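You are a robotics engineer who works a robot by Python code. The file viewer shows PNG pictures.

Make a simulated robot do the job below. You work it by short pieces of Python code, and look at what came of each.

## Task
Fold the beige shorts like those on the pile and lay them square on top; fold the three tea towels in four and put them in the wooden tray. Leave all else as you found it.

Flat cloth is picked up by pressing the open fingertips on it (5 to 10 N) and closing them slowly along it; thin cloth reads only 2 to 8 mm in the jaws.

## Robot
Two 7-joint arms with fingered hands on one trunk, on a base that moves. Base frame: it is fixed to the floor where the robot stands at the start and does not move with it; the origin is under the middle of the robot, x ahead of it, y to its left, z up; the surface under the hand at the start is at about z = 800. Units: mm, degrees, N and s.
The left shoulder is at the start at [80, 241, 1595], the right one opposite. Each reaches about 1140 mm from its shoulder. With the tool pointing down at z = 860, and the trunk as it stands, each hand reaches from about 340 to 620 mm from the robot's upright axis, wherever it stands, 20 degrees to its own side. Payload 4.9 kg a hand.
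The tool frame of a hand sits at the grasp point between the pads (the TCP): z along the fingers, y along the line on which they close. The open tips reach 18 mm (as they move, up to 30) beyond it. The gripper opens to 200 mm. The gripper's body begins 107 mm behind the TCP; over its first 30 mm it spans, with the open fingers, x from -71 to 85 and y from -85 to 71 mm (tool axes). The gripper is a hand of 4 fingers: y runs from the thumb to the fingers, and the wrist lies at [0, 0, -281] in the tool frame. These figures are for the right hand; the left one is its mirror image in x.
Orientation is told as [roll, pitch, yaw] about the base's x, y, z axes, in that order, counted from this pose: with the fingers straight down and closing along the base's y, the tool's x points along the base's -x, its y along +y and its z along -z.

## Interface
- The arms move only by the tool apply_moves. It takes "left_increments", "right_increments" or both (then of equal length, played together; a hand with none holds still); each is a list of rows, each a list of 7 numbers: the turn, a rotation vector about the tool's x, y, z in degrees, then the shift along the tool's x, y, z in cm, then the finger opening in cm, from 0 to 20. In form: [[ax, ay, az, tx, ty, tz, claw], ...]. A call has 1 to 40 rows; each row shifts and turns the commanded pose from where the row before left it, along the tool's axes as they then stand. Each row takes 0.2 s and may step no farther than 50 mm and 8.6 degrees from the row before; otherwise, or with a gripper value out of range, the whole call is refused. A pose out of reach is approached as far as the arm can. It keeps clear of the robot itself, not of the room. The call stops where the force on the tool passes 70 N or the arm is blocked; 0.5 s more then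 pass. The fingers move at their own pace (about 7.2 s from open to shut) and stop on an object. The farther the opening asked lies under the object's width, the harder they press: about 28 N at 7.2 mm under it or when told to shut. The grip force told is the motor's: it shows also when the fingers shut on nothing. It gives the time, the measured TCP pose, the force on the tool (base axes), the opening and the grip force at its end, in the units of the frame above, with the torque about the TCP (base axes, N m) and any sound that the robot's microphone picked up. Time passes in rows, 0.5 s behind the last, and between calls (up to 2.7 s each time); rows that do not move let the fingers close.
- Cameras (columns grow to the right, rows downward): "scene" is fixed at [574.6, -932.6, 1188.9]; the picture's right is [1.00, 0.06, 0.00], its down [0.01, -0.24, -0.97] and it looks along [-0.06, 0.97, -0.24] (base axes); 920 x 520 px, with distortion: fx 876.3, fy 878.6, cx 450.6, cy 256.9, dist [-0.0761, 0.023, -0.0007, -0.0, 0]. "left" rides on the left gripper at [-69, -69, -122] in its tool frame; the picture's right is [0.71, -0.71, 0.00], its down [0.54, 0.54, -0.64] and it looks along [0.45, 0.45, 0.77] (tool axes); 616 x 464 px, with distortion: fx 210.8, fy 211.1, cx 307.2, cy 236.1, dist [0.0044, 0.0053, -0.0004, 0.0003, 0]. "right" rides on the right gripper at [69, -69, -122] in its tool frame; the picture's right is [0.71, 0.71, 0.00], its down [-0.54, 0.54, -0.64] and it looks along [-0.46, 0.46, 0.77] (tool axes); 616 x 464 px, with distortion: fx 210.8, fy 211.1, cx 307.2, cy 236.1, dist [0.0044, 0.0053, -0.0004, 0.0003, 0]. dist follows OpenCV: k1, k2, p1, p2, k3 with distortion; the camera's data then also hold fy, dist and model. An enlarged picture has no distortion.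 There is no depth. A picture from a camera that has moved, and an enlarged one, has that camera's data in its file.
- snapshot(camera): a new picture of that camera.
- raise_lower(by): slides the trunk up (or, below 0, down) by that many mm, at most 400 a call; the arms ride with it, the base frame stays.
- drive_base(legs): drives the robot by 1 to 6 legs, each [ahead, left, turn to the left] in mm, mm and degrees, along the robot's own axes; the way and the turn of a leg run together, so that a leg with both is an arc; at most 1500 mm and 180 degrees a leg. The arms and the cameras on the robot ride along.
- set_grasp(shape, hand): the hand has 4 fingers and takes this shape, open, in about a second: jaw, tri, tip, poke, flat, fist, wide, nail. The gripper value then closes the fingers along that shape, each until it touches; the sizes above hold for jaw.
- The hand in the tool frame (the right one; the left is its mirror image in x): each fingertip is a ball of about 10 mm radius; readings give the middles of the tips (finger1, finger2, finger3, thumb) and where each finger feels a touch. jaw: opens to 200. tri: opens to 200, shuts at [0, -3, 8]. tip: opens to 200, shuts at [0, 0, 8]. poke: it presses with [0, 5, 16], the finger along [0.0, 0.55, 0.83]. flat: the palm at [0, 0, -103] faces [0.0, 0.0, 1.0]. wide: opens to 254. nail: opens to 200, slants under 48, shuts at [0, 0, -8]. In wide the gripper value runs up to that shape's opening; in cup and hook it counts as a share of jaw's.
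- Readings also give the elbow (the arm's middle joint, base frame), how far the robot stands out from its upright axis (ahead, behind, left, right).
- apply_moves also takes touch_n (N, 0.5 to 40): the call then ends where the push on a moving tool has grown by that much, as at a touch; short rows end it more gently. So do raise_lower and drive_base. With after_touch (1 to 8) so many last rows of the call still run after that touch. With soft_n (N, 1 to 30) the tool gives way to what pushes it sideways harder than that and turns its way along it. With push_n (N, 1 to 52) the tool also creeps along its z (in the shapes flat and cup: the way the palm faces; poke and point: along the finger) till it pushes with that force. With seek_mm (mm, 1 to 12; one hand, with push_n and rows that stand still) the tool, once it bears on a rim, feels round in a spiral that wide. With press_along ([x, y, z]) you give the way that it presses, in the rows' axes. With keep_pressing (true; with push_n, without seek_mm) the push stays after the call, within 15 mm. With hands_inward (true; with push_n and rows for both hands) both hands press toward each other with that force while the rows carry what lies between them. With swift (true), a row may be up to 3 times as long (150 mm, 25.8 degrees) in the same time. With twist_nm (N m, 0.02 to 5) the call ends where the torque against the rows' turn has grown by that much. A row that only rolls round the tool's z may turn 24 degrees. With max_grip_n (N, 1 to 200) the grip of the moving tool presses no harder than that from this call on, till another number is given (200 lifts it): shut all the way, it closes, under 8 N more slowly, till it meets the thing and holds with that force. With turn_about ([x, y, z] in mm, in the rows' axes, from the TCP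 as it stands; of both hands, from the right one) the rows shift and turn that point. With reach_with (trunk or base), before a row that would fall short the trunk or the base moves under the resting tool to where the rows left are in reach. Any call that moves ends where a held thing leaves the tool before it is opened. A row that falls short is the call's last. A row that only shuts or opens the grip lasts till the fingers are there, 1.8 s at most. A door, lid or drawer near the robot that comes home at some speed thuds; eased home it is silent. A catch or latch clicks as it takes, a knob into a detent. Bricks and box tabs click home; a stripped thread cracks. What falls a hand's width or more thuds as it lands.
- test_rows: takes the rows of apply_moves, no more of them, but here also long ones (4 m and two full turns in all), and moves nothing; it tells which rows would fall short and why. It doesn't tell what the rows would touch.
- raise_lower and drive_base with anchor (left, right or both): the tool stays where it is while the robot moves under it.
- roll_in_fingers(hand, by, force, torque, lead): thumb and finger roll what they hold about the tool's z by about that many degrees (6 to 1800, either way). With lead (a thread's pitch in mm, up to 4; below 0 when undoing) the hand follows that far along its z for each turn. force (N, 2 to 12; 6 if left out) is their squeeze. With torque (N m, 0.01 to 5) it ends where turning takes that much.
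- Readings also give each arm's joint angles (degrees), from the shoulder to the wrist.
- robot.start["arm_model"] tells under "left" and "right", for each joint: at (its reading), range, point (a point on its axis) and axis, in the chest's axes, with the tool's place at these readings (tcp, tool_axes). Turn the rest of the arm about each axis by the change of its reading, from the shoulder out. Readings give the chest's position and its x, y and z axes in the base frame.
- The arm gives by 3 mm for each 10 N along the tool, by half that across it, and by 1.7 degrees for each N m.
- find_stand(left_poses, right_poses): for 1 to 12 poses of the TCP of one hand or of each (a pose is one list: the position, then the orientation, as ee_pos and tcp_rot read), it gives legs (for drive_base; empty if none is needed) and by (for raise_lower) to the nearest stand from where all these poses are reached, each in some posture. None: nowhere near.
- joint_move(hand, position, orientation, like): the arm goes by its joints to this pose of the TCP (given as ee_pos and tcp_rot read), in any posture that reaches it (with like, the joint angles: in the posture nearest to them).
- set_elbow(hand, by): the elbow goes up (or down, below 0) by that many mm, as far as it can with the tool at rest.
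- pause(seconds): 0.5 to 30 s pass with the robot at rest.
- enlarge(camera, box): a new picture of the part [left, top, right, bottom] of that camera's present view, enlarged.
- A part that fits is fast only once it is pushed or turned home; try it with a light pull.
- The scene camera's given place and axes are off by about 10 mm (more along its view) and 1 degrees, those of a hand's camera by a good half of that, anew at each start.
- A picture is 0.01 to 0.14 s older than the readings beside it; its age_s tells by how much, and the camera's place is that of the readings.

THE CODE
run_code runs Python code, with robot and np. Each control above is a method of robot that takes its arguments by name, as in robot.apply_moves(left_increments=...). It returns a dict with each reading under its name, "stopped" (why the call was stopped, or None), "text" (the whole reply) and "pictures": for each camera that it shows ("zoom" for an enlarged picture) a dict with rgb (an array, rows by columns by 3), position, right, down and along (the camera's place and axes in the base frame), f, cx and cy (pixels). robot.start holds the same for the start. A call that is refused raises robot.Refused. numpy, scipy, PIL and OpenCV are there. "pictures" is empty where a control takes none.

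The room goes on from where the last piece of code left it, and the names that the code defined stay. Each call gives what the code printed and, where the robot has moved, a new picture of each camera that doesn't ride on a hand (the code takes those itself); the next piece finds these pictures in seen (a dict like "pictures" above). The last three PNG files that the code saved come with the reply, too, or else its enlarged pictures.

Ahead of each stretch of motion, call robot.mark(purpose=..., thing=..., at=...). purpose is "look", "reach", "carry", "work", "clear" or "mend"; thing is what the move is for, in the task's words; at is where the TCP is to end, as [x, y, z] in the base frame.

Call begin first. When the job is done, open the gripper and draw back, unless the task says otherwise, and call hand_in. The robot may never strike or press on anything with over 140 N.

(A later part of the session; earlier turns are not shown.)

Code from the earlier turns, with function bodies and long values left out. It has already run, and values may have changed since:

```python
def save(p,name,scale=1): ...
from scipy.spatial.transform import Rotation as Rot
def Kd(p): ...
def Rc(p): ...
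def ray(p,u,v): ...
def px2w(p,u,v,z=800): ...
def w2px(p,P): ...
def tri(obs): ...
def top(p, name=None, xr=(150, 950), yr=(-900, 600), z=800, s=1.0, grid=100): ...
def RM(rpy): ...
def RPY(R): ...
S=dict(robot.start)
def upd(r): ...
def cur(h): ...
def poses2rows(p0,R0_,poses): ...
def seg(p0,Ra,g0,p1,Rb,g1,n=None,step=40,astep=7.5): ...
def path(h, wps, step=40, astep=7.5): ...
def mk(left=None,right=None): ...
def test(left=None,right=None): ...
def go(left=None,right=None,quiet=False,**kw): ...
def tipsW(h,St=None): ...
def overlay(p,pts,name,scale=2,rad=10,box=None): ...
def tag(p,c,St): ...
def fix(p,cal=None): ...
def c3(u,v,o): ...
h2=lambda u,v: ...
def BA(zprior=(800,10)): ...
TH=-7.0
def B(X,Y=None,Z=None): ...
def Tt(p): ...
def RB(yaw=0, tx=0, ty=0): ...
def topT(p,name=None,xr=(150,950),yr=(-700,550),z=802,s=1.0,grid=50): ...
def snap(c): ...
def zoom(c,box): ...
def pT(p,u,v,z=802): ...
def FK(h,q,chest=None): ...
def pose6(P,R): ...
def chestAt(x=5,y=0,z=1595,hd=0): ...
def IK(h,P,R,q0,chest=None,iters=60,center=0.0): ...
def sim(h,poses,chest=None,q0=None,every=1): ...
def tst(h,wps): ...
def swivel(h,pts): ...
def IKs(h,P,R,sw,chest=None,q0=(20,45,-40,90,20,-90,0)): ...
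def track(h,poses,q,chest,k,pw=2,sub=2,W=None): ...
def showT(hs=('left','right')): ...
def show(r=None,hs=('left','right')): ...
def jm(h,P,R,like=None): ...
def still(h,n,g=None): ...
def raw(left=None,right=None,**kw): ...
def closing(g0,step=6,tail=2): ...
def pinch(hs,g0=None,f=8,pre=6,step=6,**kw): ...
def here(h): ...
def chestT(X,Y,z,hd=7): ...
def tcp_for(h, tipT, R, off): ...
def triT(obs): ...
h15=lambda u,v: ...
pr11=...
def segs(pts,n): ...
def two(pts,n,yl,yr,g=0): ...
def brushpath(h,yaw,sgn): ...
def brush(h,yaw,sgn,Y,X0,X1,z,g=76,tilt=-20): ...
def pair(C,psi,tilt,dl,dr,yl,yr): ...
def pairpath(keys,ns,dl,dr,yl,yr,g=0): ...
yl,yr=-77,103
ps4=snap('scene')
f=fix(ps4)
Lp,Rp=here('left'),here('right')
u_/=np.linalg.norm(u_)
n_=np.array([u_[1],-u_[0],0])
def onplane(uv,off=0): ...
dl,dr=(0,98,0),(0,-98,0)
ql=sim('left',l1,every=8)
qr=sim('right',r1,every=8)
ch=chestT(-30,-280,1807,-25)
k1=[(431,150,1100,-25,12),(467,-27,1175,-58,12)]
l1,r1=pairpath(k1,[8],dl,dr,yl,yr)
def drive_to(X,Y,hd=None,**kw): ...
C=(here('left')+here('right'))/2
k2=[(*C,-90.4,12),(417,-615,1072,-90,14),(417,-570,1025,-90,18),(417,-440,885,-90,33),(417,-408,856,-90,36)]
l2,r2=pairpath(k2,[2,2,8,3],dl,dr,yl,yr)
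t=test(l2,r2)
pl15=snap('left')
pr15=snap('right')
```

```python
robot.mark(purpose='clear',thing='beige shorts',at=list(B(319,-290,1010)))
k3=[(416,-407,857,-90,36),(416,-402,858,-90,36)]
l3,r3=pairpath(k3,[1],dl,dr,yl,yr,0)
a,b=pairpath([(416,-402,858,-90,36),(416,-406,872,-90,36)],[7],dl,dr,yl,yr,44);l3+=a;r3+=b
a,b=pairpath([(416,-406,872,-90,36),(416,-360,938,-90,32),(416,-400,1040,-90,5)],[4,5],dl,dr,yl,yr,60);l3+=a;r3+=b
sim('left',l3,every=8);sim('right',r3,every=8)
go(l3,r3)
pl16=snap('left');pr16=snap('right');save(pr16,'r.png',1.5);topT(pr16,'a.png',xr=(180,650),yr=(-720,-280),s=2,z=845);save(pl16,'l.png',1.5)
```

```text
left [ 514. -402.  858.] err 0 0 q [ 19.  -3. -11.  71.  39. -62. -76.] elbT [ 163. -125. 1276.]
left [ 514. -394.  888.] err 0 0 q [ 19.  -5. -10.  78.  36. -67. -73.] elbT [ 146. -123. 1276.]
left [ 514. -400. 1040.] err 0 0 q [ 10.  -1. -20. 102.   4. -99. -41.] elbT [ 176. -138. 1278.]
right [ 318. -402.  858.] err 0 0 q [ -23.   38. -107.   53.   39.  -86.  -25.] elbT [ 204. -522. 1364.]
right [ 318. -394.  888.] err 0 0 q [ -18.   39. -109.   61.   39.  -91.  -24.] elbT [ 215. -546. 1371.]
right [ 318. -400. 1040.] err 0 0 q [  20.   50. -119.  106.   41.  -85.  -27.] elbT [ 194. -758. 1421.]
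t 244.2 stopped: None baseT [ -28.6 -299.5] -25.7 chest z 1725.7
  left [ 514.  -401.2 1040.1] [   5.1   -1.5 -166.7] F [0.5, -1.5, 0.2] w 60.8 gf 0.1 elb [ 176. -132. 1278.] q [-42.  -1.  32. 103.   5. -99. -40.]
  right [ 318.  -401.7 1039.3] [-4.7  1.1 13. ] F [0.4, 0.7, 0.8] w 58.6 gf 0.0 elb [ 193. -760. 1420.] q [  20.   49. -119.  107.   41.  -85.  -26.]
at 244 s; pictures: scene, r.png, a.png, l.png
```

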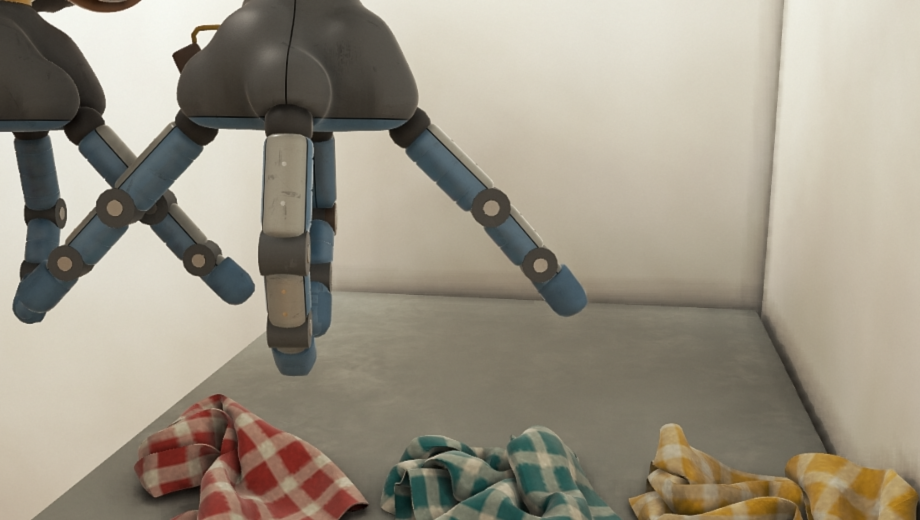

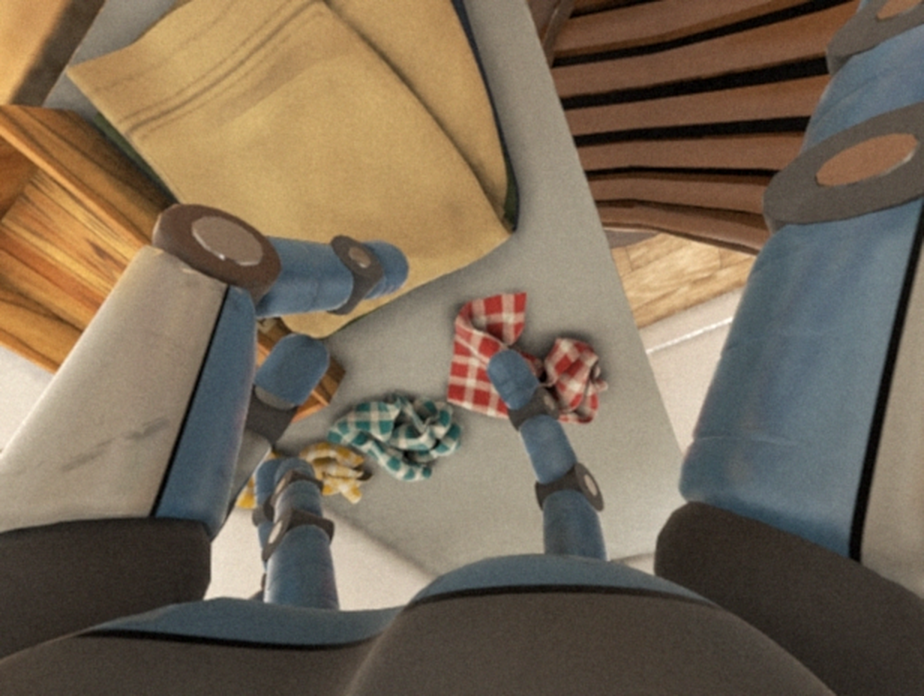

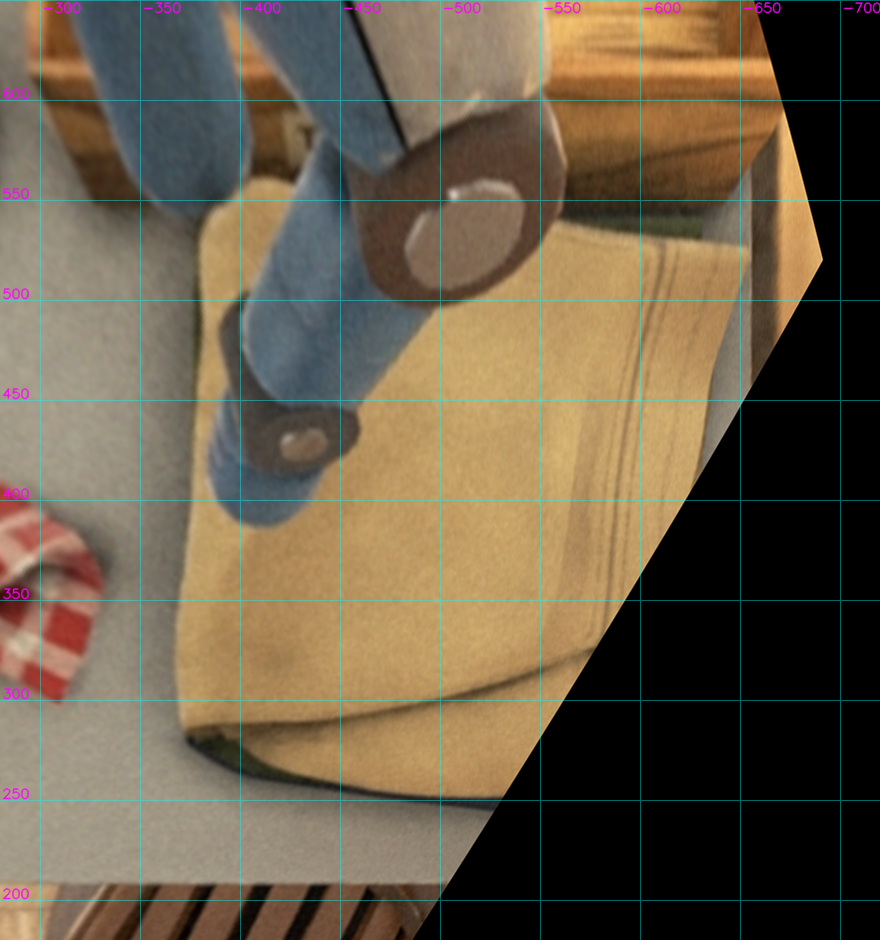

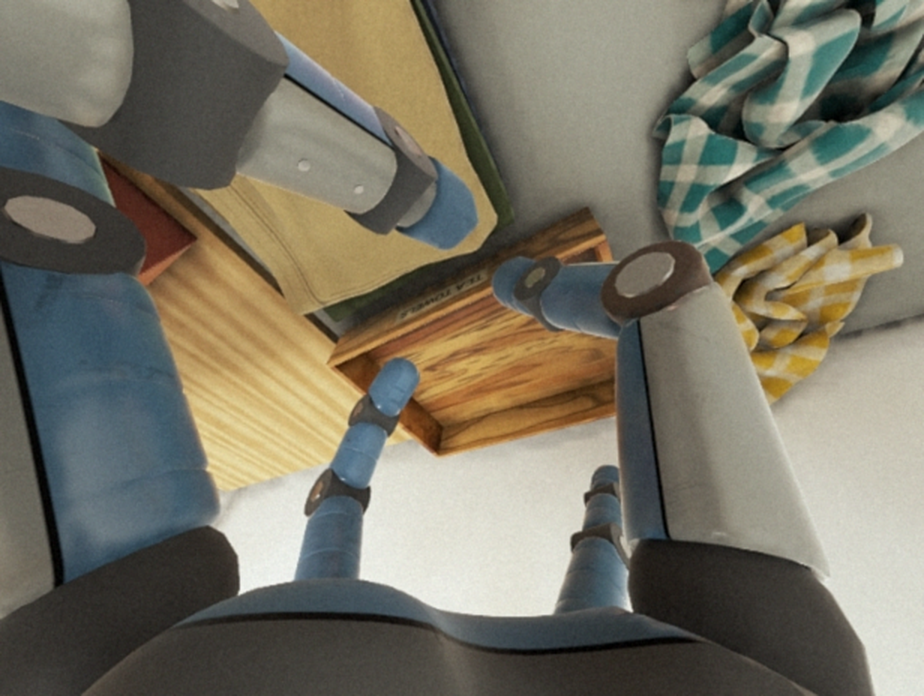

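```python
topT(pr11,'a.png',xr=(200,930),yr=(-360,0),s=2.0,z=820)
save(zoom('right',[285,180,425,295]),'r.png',1.6)
save(zoom('left',[425,0,616,180]),'l.png',1.6)
```

```text
at 244 s; pictures: a.png, r.png, l.png
```

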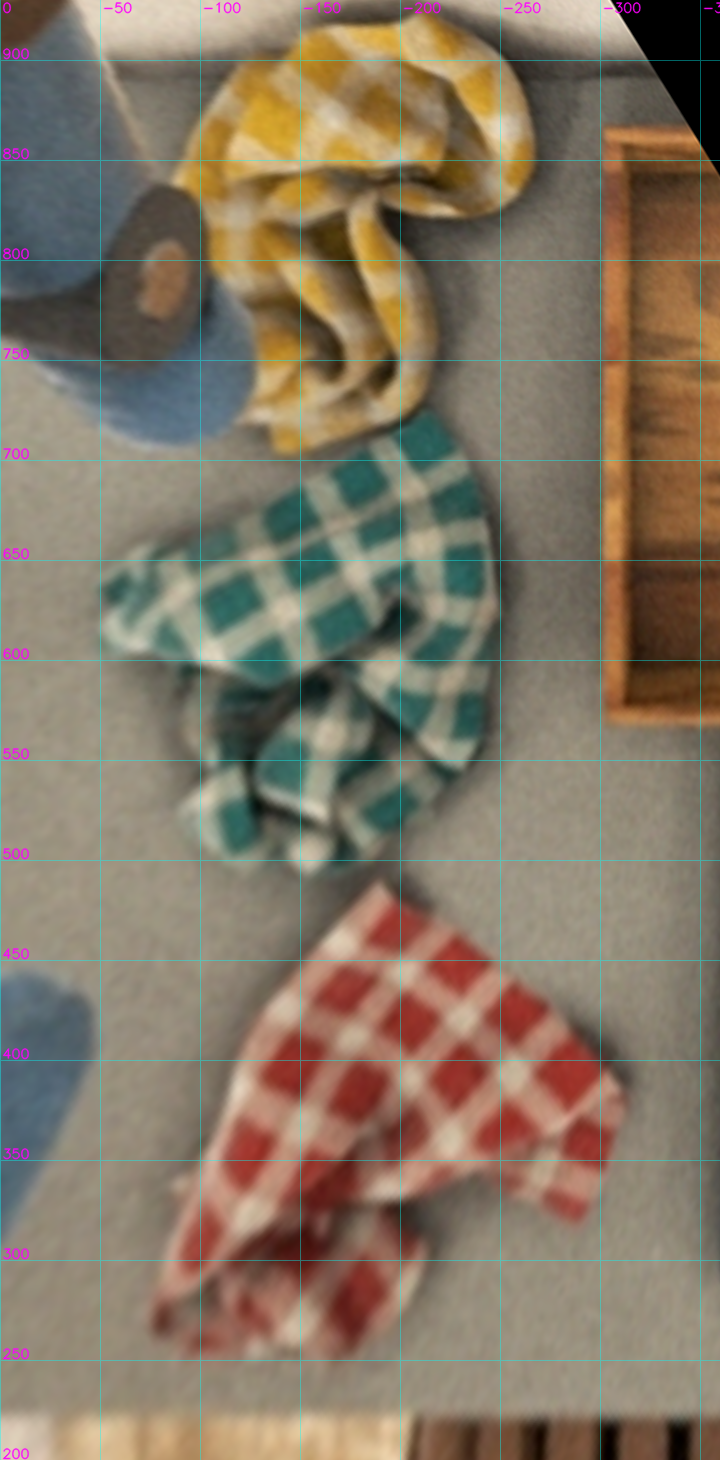

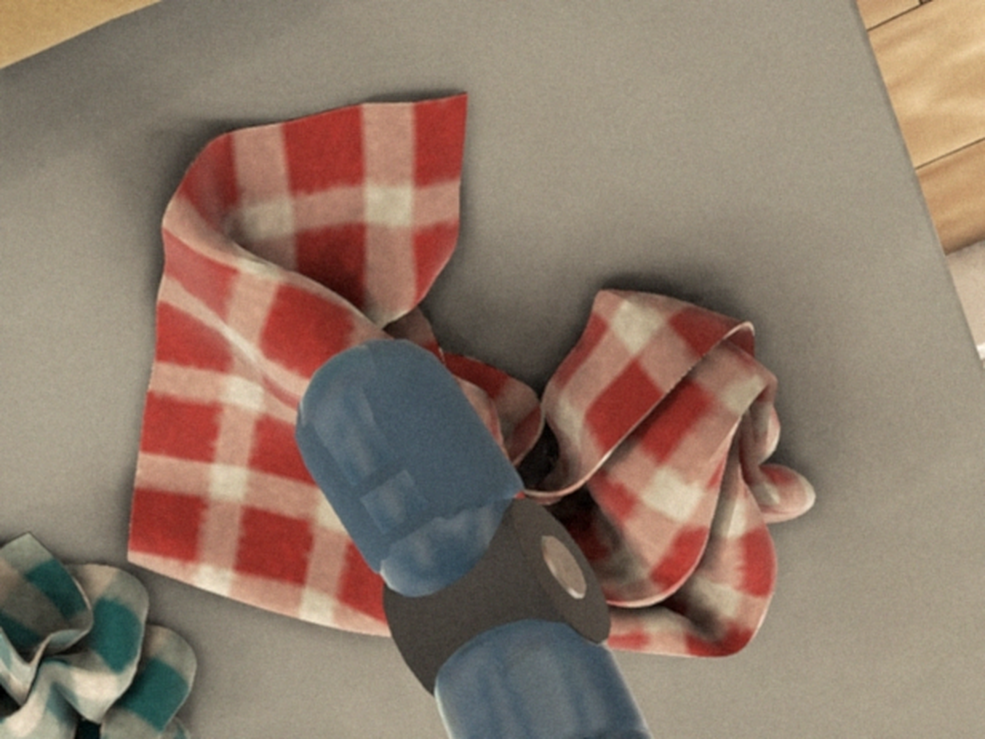

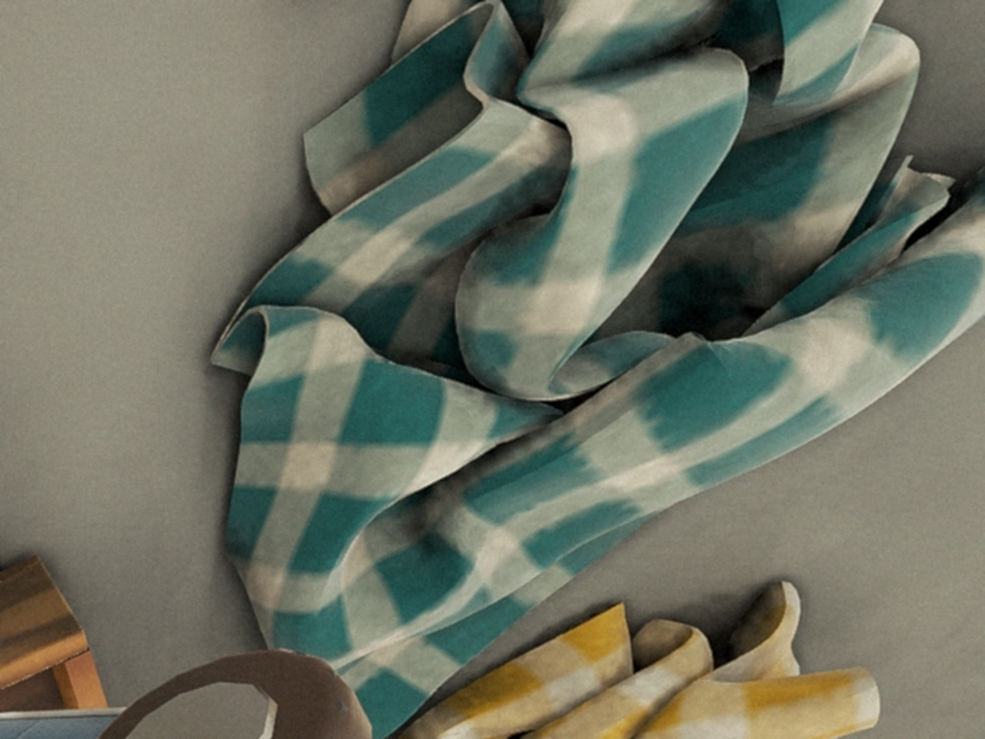

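```python
robot.mark(purpose='reach',thing='red tea towel, two corners',at=list(B(330,-265,819)))
drive_to(-90,-130,-12)
lA=path('left',[(B(500,-110,1000),RB(-128),44,7)]);rA=path('right',[(B(325,-275,930),RB(-21),44,7)])
sim('left',lA,every=7);sim('right',rA,every=7);t=test(lA,rA)
if 'every row' in t['text']: go(lA,rA)
pl17=snap('left');pr17=snap('right');save(pr17,'r.png',1.5);topT(pr17,'a.png',xr=(220,520),yr=(-360,-40),s=3,z=803);topT(pl17,'b.png',xr=(220,520),yr=(-360,-40),s=3,z=803)
```

```text
t 246.3 stopped: None baseT [ -89.7 -127.8] -11.9 chest z 1725.7
  left [ 460.1  -95.2 1040.4] [   5.2   -1.5 -153.1] F [-0.6, 0.0, 2.0] w 60.8 gf 0.0 elb [  69.   84. 1278.] q [-42.  -1.  32. 103.   5. -99. -40.]
  right [ 270.4 -141.6 1039.4] [-4.8  1.1 26.6] F [-1.8, 0.3, 0.4] w 58.6 gf 0.1 elb [ 234. -521. 1420.] q [  20.   49. -119.  107.   41.  -85.  -26.]
left [ 466.  -97. 1035.] err 0 0 q [-42.   0.  32. 100.   4. -98. -37.] elbT [  77.   77. 1278.]
left [ 500. -110. 1000.] err 0 0 q [-41.   8.  33.  88.  -4. -95. -18.] elbT [ 111.   33. 1287.]
right [ 278. -161. 1024.] err 0 0 q [  24.   48. -120.  105.   40.  -83.  -24.] elbT [ 218. -536. 1415.]
right [ 325. -275.  930.] err 0 0 q [  45.   42. -123.   93.   36.  -71.   -8.] elbT [ 121. -594. 1380.]
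every row is in reach
left fingertips at the last pose, as now bent (base frame): [[380.0, -275.0, 1013.0], [511.0, -200.0, 992.0], [586.0, -69.0, 1013.0], [455.0, -144.0, 992.0]]
right fingertips at the last pose, as now bent (base frame): [[160.0, -246.0, 943.0], [308.0, -279.0, 922.0], [415.0, -381.0, 941.0], [270.0, -350.0, 922.0]]
t 248.9 stopped: None baseT [ -89.5 -128.2] -11.9 chest z 1725.7
  left [ 500.2 -112.4 1000. ] [  -0.1    0.2 -127.9] F [-0.7, 0.1, 1.0] w 45.6 gf 0.0 elb [ 109.   34. 1286.] q [-41.   7.  32.  90.  -4. -95. -18.]
  right [ 325.2 -276.3  929.9] [ -0.1   0.  -20.9] F [-0.6, 0.4, 1.7] w 44.9 gf 0.1 elb [ 121. -598. 1377.] q [  45.   42. -124.   94.   36.  -71.   -7.]
at 249 s; pictures: scene, r.png, a.png, b.png
```

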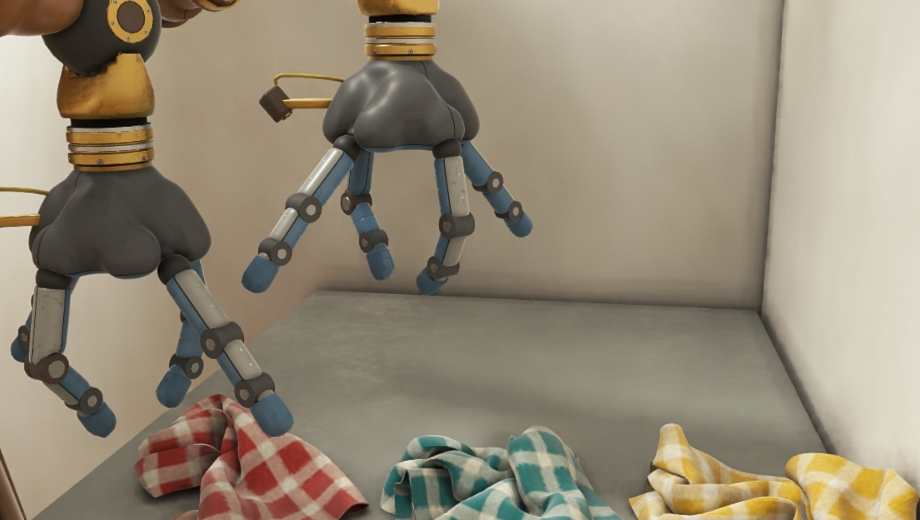

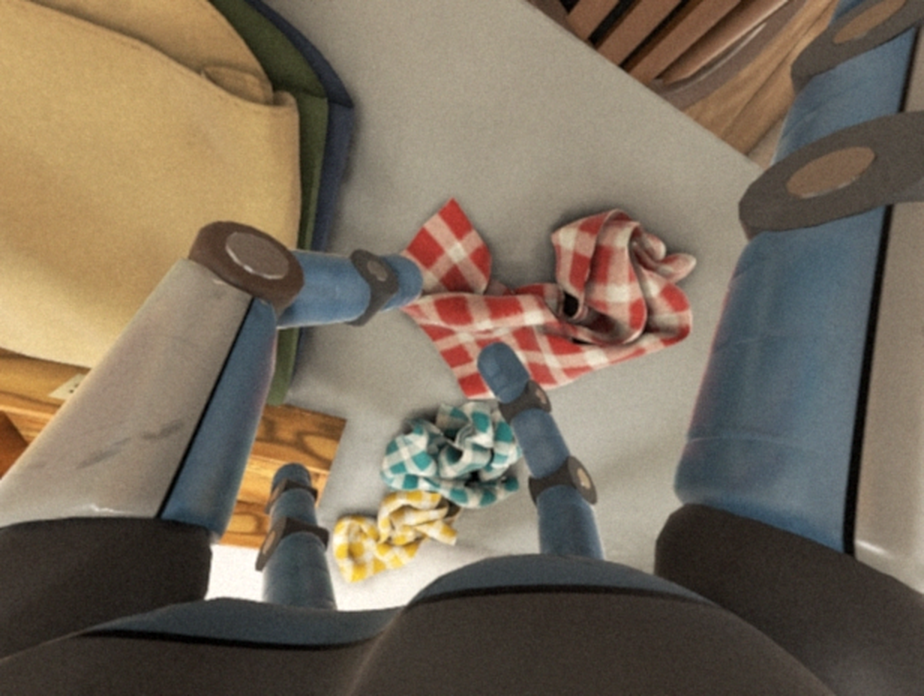

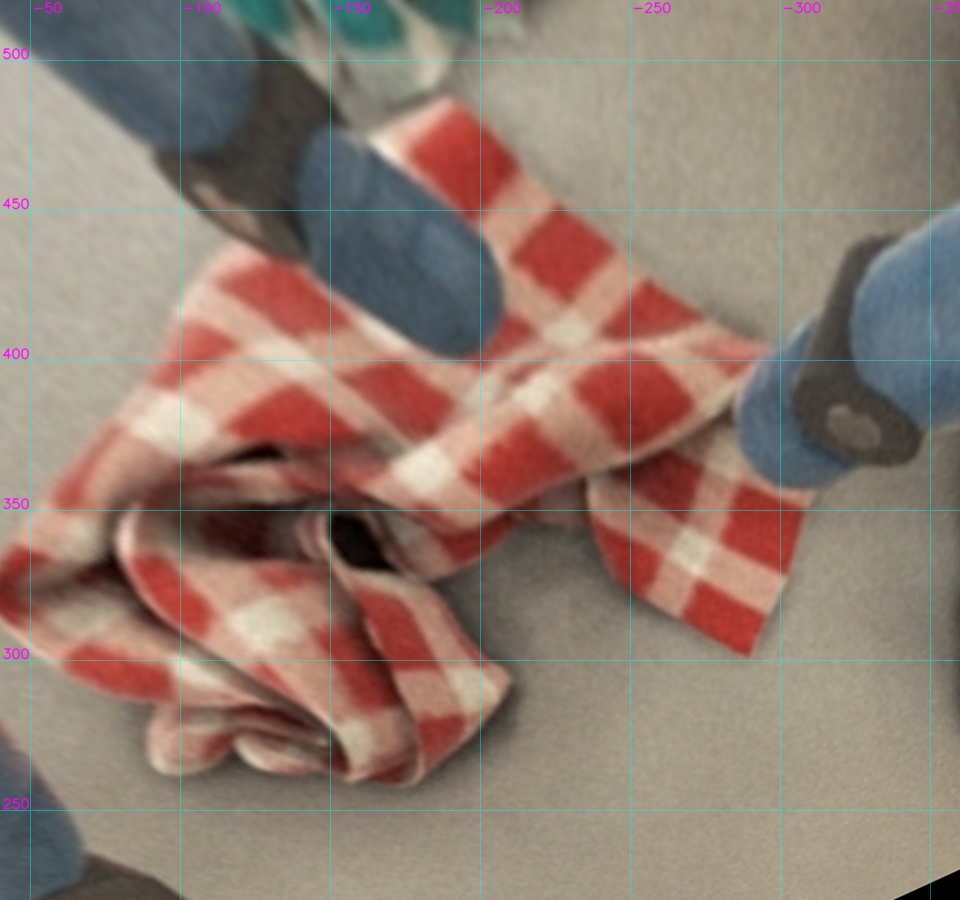

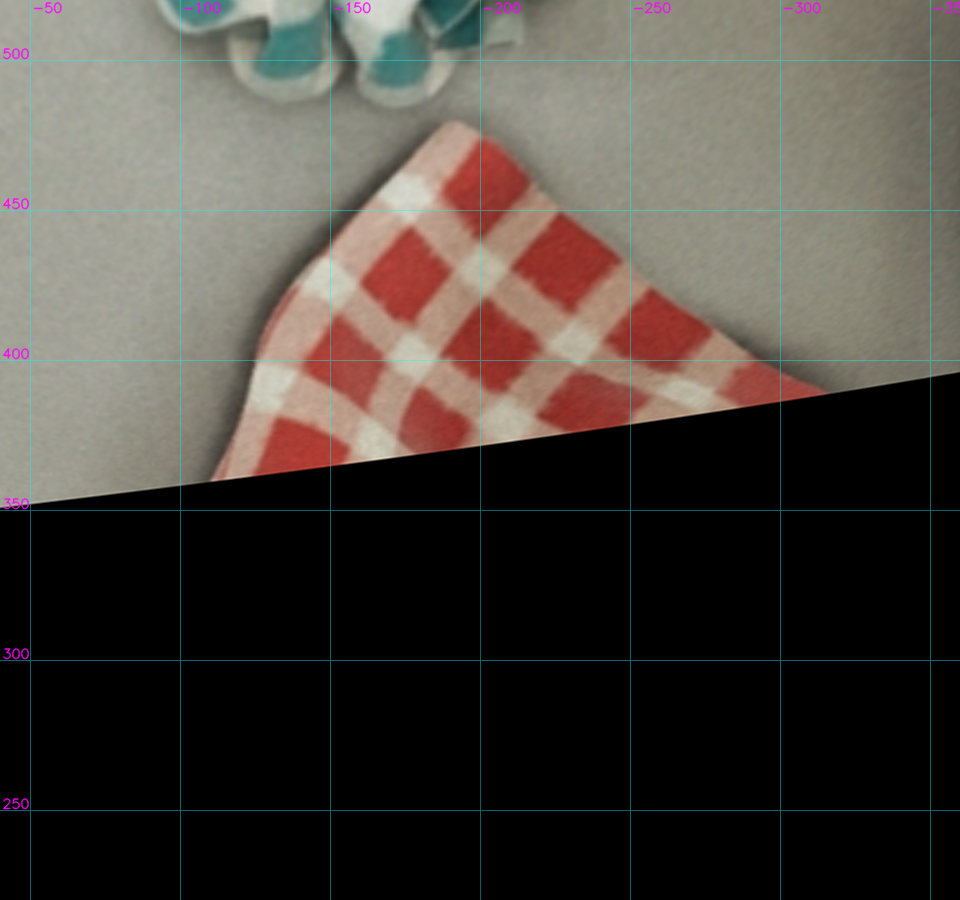

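```python
def pinch1(h,f=8,pre=7):
    a={h:still(h,pre)+still(h,2,0)}
    r=raw(**a,push_n=f);print(h,S[h+'_fingertips']);return r
lA=path('left',[(B(560,20,1050),RB(-128),60,7)])
rA=path('right',[(B(336,-276,870),RB(22),40,6),(B(336,-276,829),RB(22),40,2)])
go(lA,rA)
pr18=snap('right');save(pr18,'r0.png',1.5)
robot.mark(purpose='work',thing='red tea towel, pinch a corner',at=list(B(336,-276,818)))
pinch1('right')
save(snap('right'),'r.png',1.5)
```

```text
t 250.9 stopped: None baseT [ -89.5 -128.2] -11.9 chest z 1725.7
  left [ 560.5   21.3 1049.5] [   0.    -0.2 -128. ] F [-1.1, 0.7, 0.3] w 61.2 gf 0.0 elb [ 144.   37. 1293.] q [ -27.   11.   37.   93.   -6. -101.  -37.]
  right [ 336.1 -275.7  829. ] [ 0.1  0.2 21.9] F [0.1, -0.7, 1.6] w 39.8 gf 0.1 elb [ 179. -546. 1385.] q [  29.   44. -127.   74.   44.  -53.  -46.]
t 255.0 stopped: None baseT [ -89.6 -128.1] -11.9 chest z 1725.6
  right [ 335.7 -274.   821.3] [ 0.3  0.  21.9] F [-0.8, 2.1, 5.5] w 0.0 gf 27.8 elb [ 177. -541. 1381.] q [  29.   43. -127.   72.   44.  -52.  -47.]
right [[127.2, -0.4, 0.4], [0.2, 4.2, 9.7], [-125.4, -0.5, 0.7], [0.5, -8.4, 9.3]]
at 255 s; pictures: scene, r0.png, r.png
```

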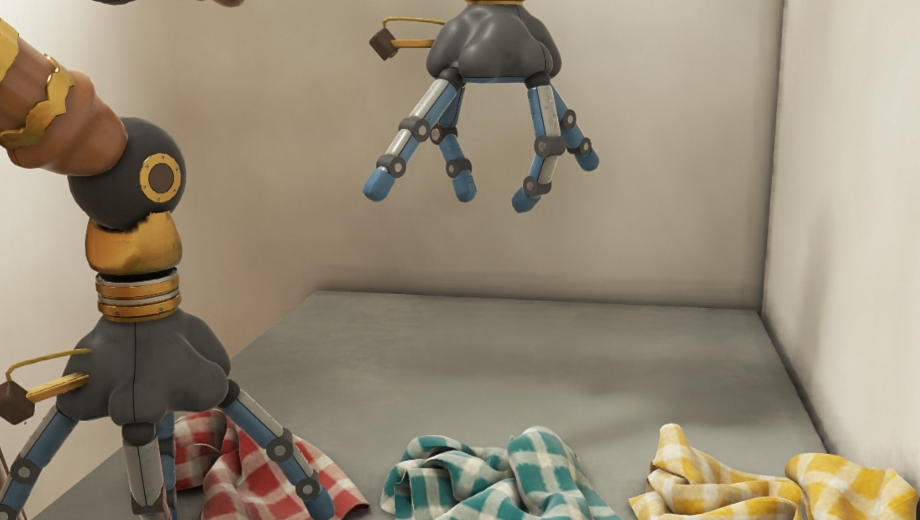

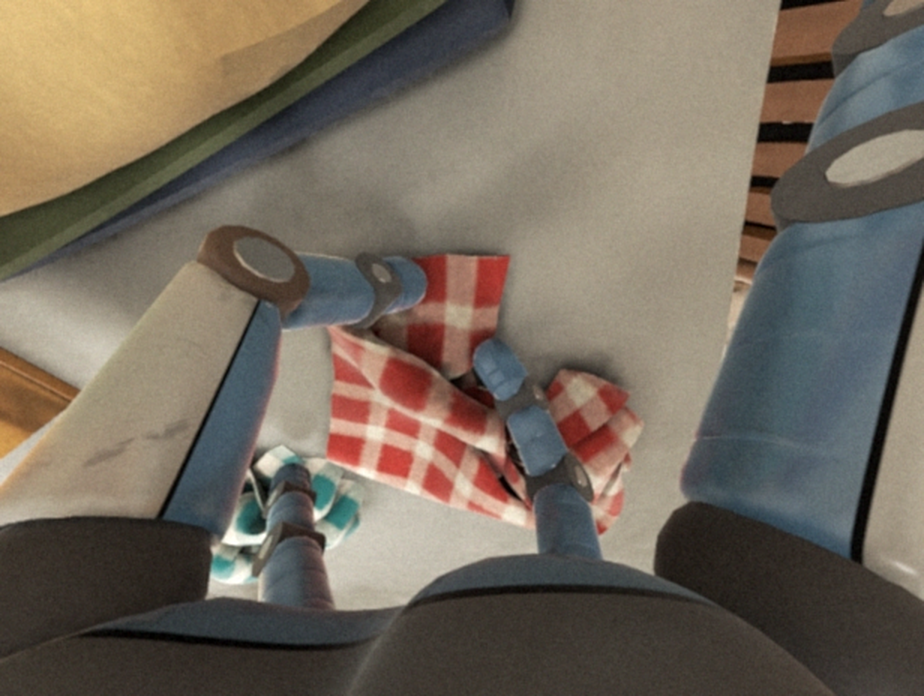

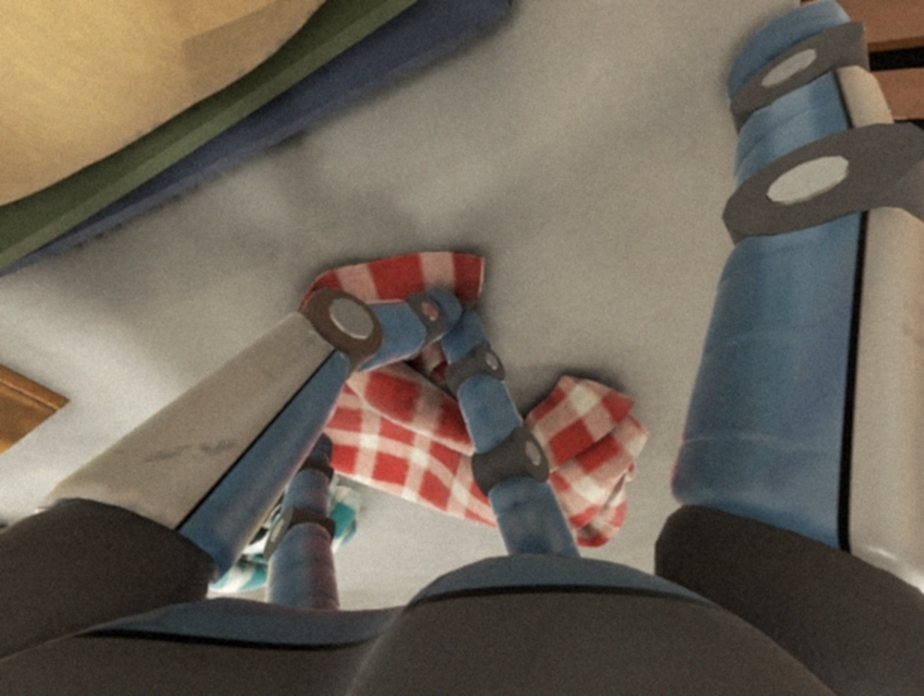

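```python
robot.mark(purpose='mend',thing='red tea towel, pinch the corner again',at=list(B(332,-284,818)))
go(right=path('right',[(B(335,-277,836),None,0,1),(B(333,-282,836),None,44,8)]))
pr18=snap('right');save(zoom('right',[200,130,400,280]),'r.png',1.5);topT(pr18,'a.png',xr=(270,400),yr=(-350,-210),s=6,z=802,grid=20)
print(S['right_wrist_torque'],S['right_contact_force'],S['right_fingertips'])
```

```text
t 258.7 stopped: None baseT [ -89.5 -128.2] -11.9 chest z 1725.7
  right [ 332.7 -284.4  834.2] [ 0.1  0.  21.9] F [1.4, 1.7, 1.1] w 43.4 gf 0.1 elb [ 176. -557. 1388.] q [  31.   44. -129.   76.   43.  -53.  -46.]
[-0.43, 0.22, 0.03] [1.4, 1.7, 1.1] [[145.5, 0.2, -12.9], [0.5, 31.4, 8.1], [-145.7, -0.5, -12.8], [-0.2, -32.0, 8.5]]
at 259 s; pictures: scene, r.png, a.png
```

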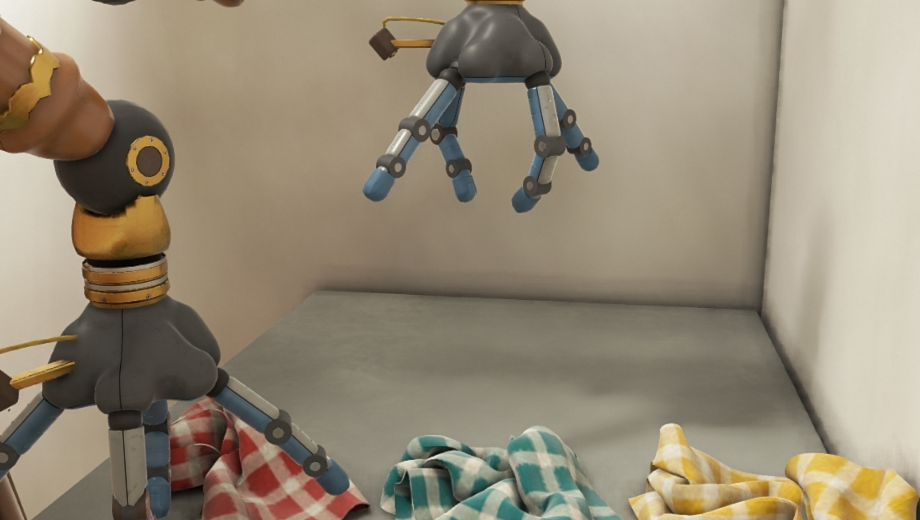

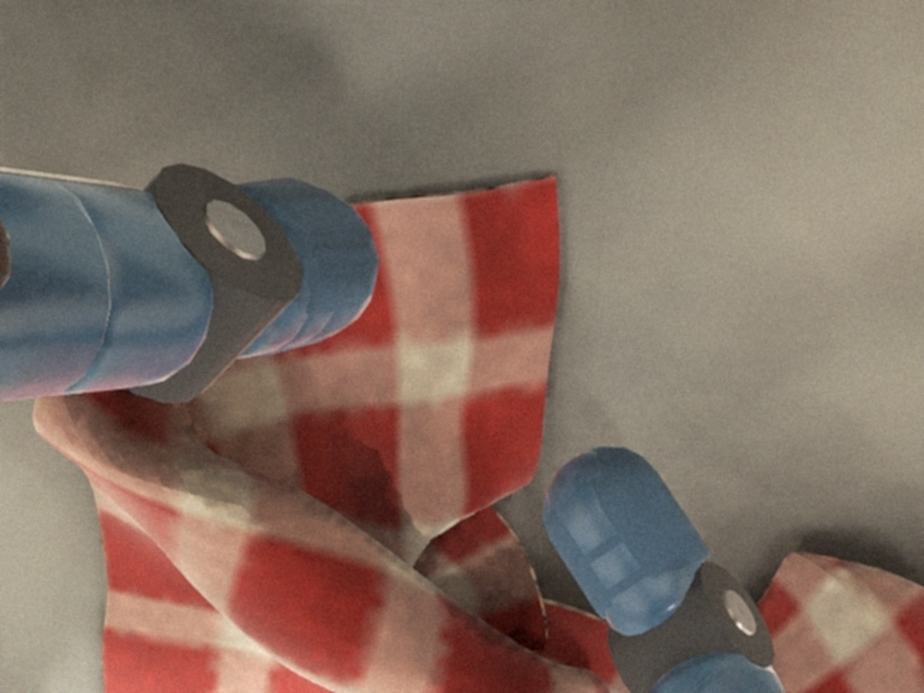

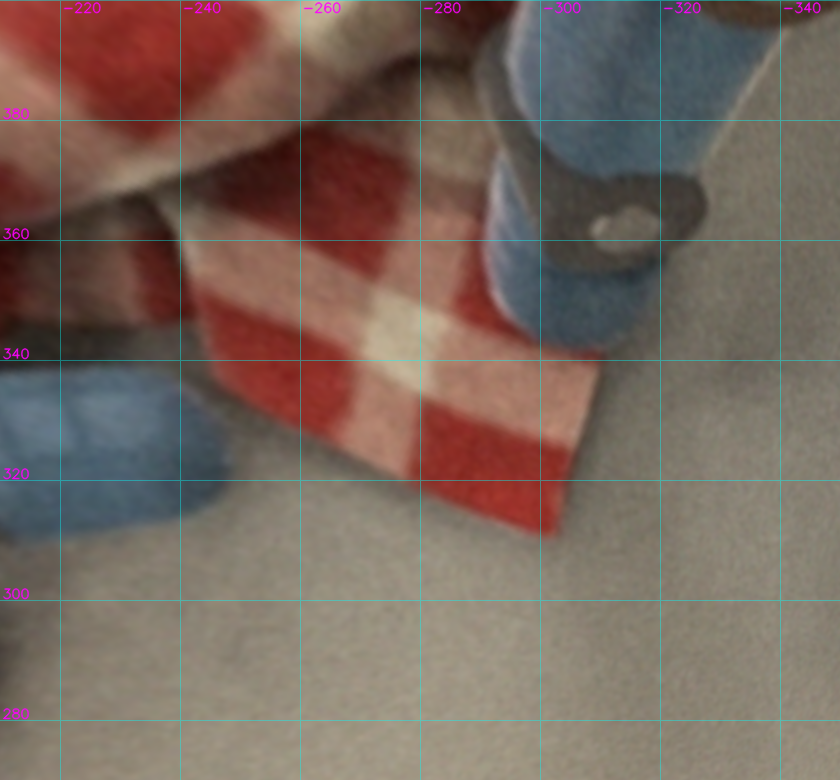

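```python
go(right=path('right',[(B(350,-286,826),RB(33),40,3)]))
r=raw(None,still('right',7),push_n=11);print(S['right_wrist_torque'],S['right_fingertips'])
save(zoom('right',[200,130,400,280]),'r0.png',1.5)
r=raw(None,still('right',1)+still('right',2,0),push_n=11);print(S['right_wrist_torque'],S['right_fingertips'])
save(zoom('right',[200,130,400,280]),'r.png',1.5)
```

```text
t 259.8 stopped: None baseT [ -89.5 -128.2] -11.9 chest z 1725.7
  right [ 350.8 -285.4  826.2] [ 0.1 -0.1 32.9] F [-1.3, 0.1, 1.6] w 40.6 gf 0.1 elb [ 196. -543. 1396.] q [  27.   46. -128.   72.   47.  -50.  -57.]
t 261.6 stopped: None baseT [ -89.5 -128.2] -11.9 chest z 1725.7
  right [ 351.1 -285.9  819.7] [-0.1 -0.1 32.9] F [0.0, 1.1, 10.5] w 40.2 gf 0.0 elb [ 194. -539. 1393.] q [  26.   45. -128.   70.   47.  -49.  -58.]
[-0.34, -0.19, 0.07] [[145.5, 0.2, -12.9], [0.6, 29.2, 7.7], [-146.3, 0.6, -14.5], [0.9, -28.9, 8.1]]
t 264.3 stopped: None baseT [ -89.5 -128.2] -11.9 chest z 1725.7
  right [ 351.  -285.9  818.4] [ 0.1 -0.1 32.8] F [-0.6, 0.8, 7.6] w 0.0 gf 28.0 elb [ 194. -538. 1392.] q [  26.   45. -128.   70.   47.  -49.  -58.]
[-0.33, -0.16, 0.01] [[128.6, -0.9, 0.5], [0.0, 7.9, 5.8], [-128.1, -0.5, 0.2], [0.8, -5.0, 7.1]]
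at 264 s; pictures: scene, r0.png, r.png
```

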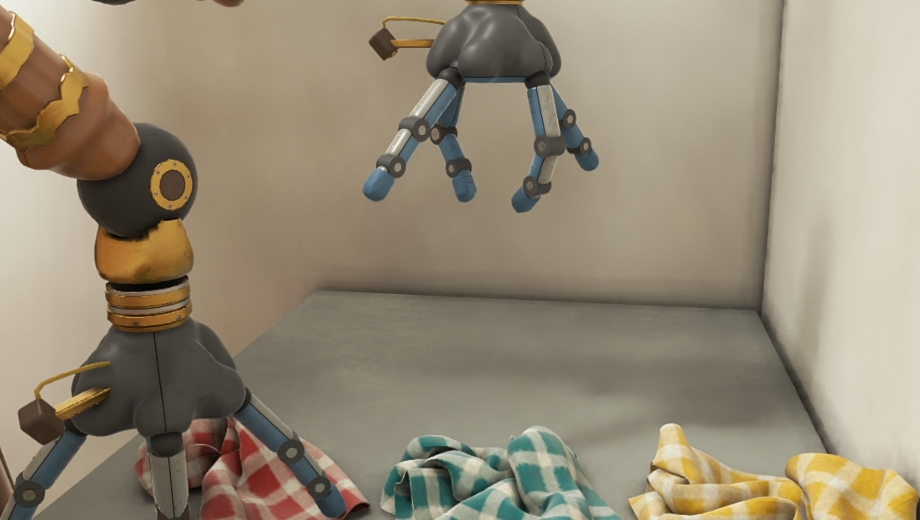

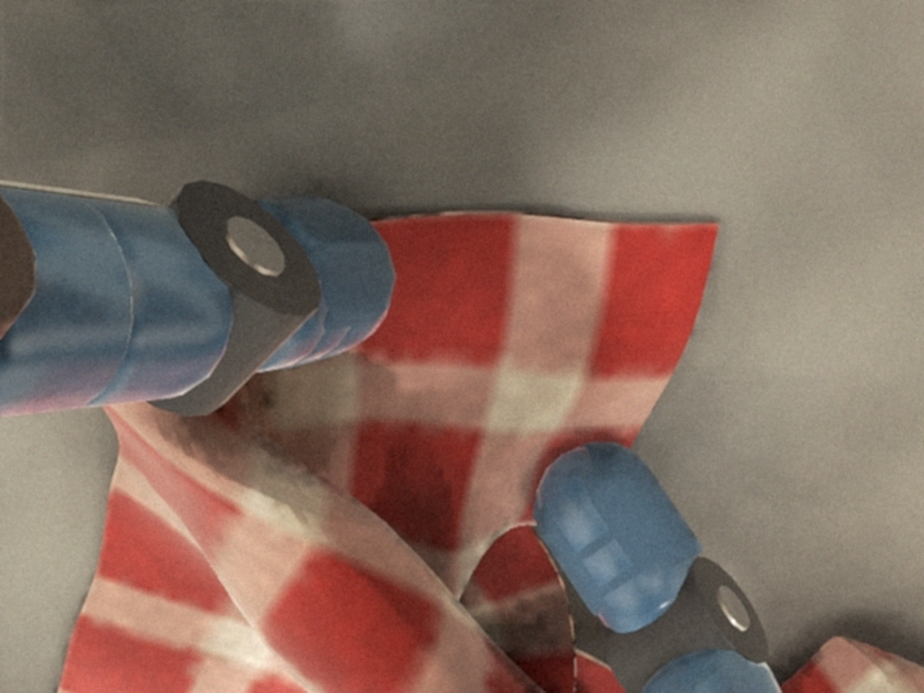

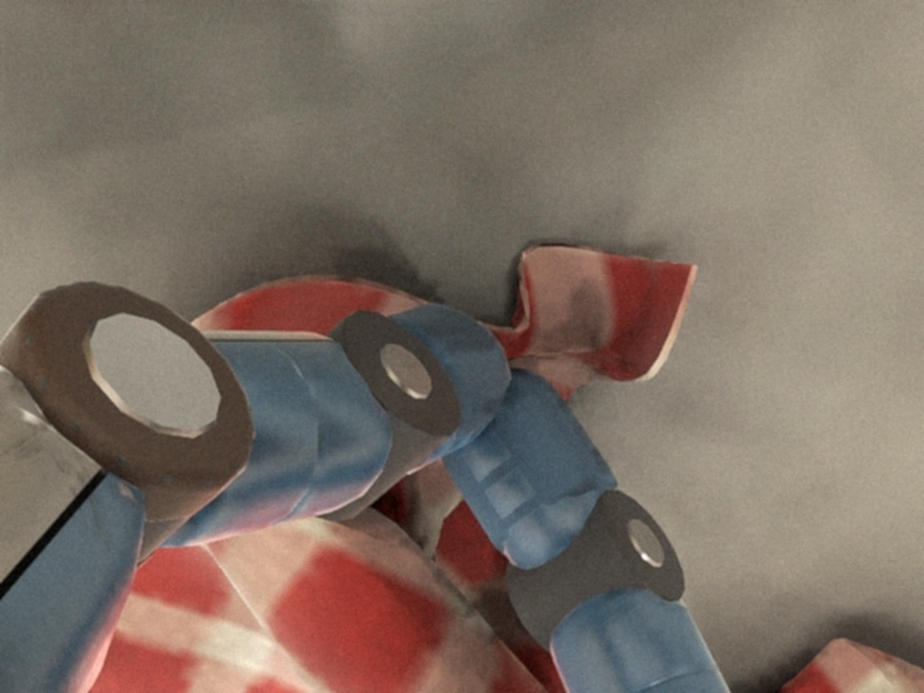

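```python
robot.mark(purpose='carry',thing='red tea towel, lift by a corner',at=list(B(480,100,1250)))
go(right=path('right',[(B(350,-285,835),None,0,2),(B(350,-278,875),None,0,2)]));print(S['right_fingertips'])
save(zoom('right',[200,130,400,280]),'r.png',1.5)
```

```text
t 265.6 stopped: None baseT [ -89.5 -128.2] -11.9 chest z 1725.6
  right [ 349.2 -278.   872.7] [ 0.1 -0.1 32.8] F [-0.3, 0.7, 0.8] w 0.0 gf 16.5 elb [ 201. -569. 1414.] q [  29.   49. -129.   81.   46.  -55.  -54.]
[[115.0, 0.7, 6.0], [0.2, 7.0, 6.6], [-115.0, 0.3, 5.5], [0.8, -5.0, 7.1]]
at 266 s; pictures: scene, r.png
```

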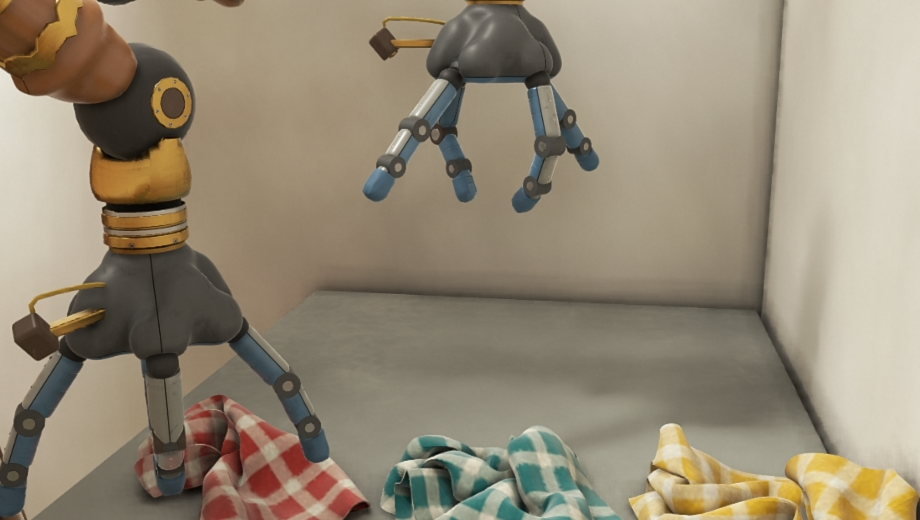

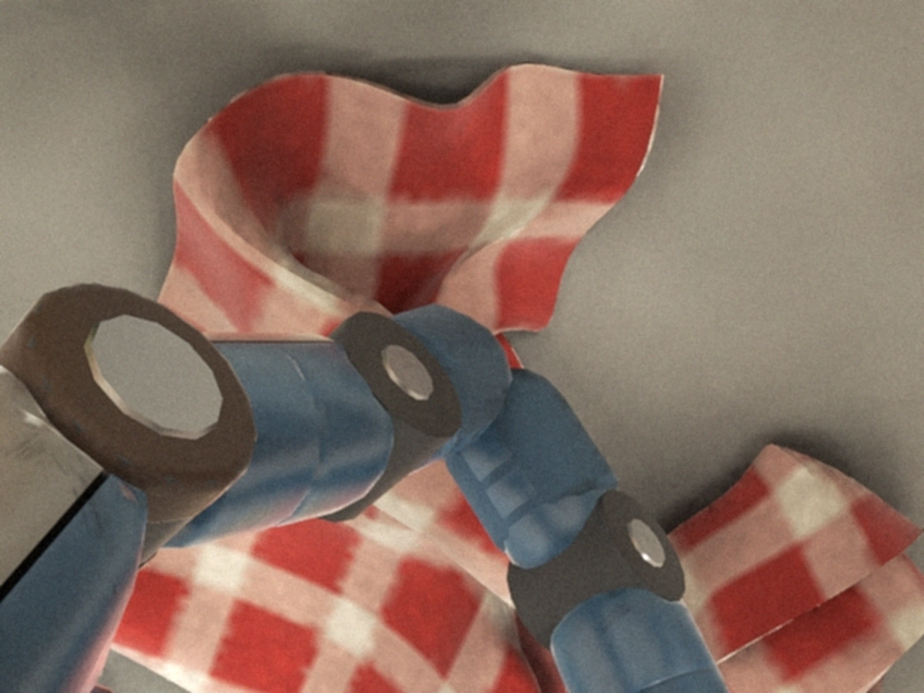

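```python
pr18=snap('right');topT(pr18,'a.png',xr=(260,420),yr=(-360,-200),s=5,z=805,grid=20)
```

```text
at 266 s; pictures: a.png
```

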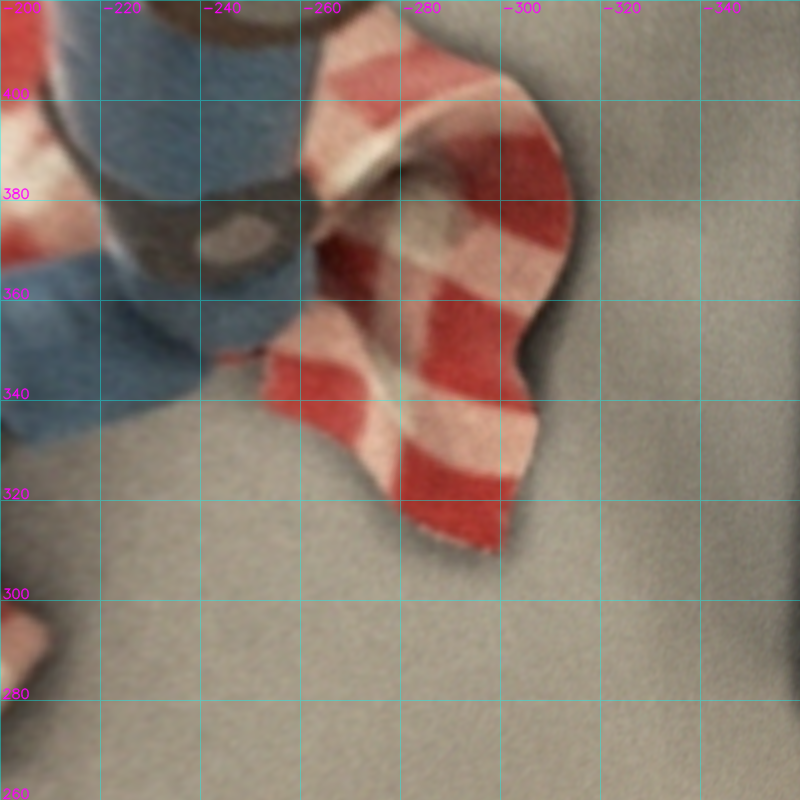

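```python
robot.mark(purpose='mend',thing='red tea towel, draw the corner out',at=list(B(255,-262,819)))
go(right=path('right',[(B(320,-291,850),RB(33),4,2),(B(320,-291,824),RB(33),4,2)]))
p0=here('right')
go(right=path('right',[(None,None,4,3),(B(p0+[-66,28,0]),None,4,7)]),push_n=6)
go(right=path('right',[(B(256,-263,845),None,20,2),(B(292,-284,850),RB(60),70,9)]))
pr18=snap('right');topT(pr18,'a.png',xr=(220,420),yr=(-360,-180),s=4.5,z=803,grid=20);save(pr18,'r.png',1.5)
```

```text
t 266.9 stopped: None baseT [ -89.4 -128.2] -11.9 chest z 1725.7
  right [ 319.9 -291.1  824.1] [ 0.1  0.  33.3] F [-1.5, -0.8, 1.9] w 7.3 gf 0.1 elb [ 179. -559. 1392.] q [  30.   45. -132.   76.   43.  -50.  -55.]
t 269.4 stopped: None baseT [ -89.4 -128.2] -11.9 chest z 1725.8
  right [ 254.4 -262.7  819.5] [-0.1 -0.1 33.3] F [1.4, -0.5, 9.7] w 3.8 gf 0.1 elb [ 155. -558. 1375.] q [  33.   42. -136.   81.   35.  -53.  -46.]
t 271.8 stopped: None baseT [ -89.4 -128.2] -11.9 chest z 1725.7
  right [ 291.7 -284.3  848. ] [ 0.2  0.  59.9] F [-1.9, -0.8, 0.4] w 71.1 gf 0.1 elb [ 210. -569. 1422.] q [  28.   51. -138.   83.   43.  -49.  -70.]
at 272 s; pictures: scene, a.png, r.png
```

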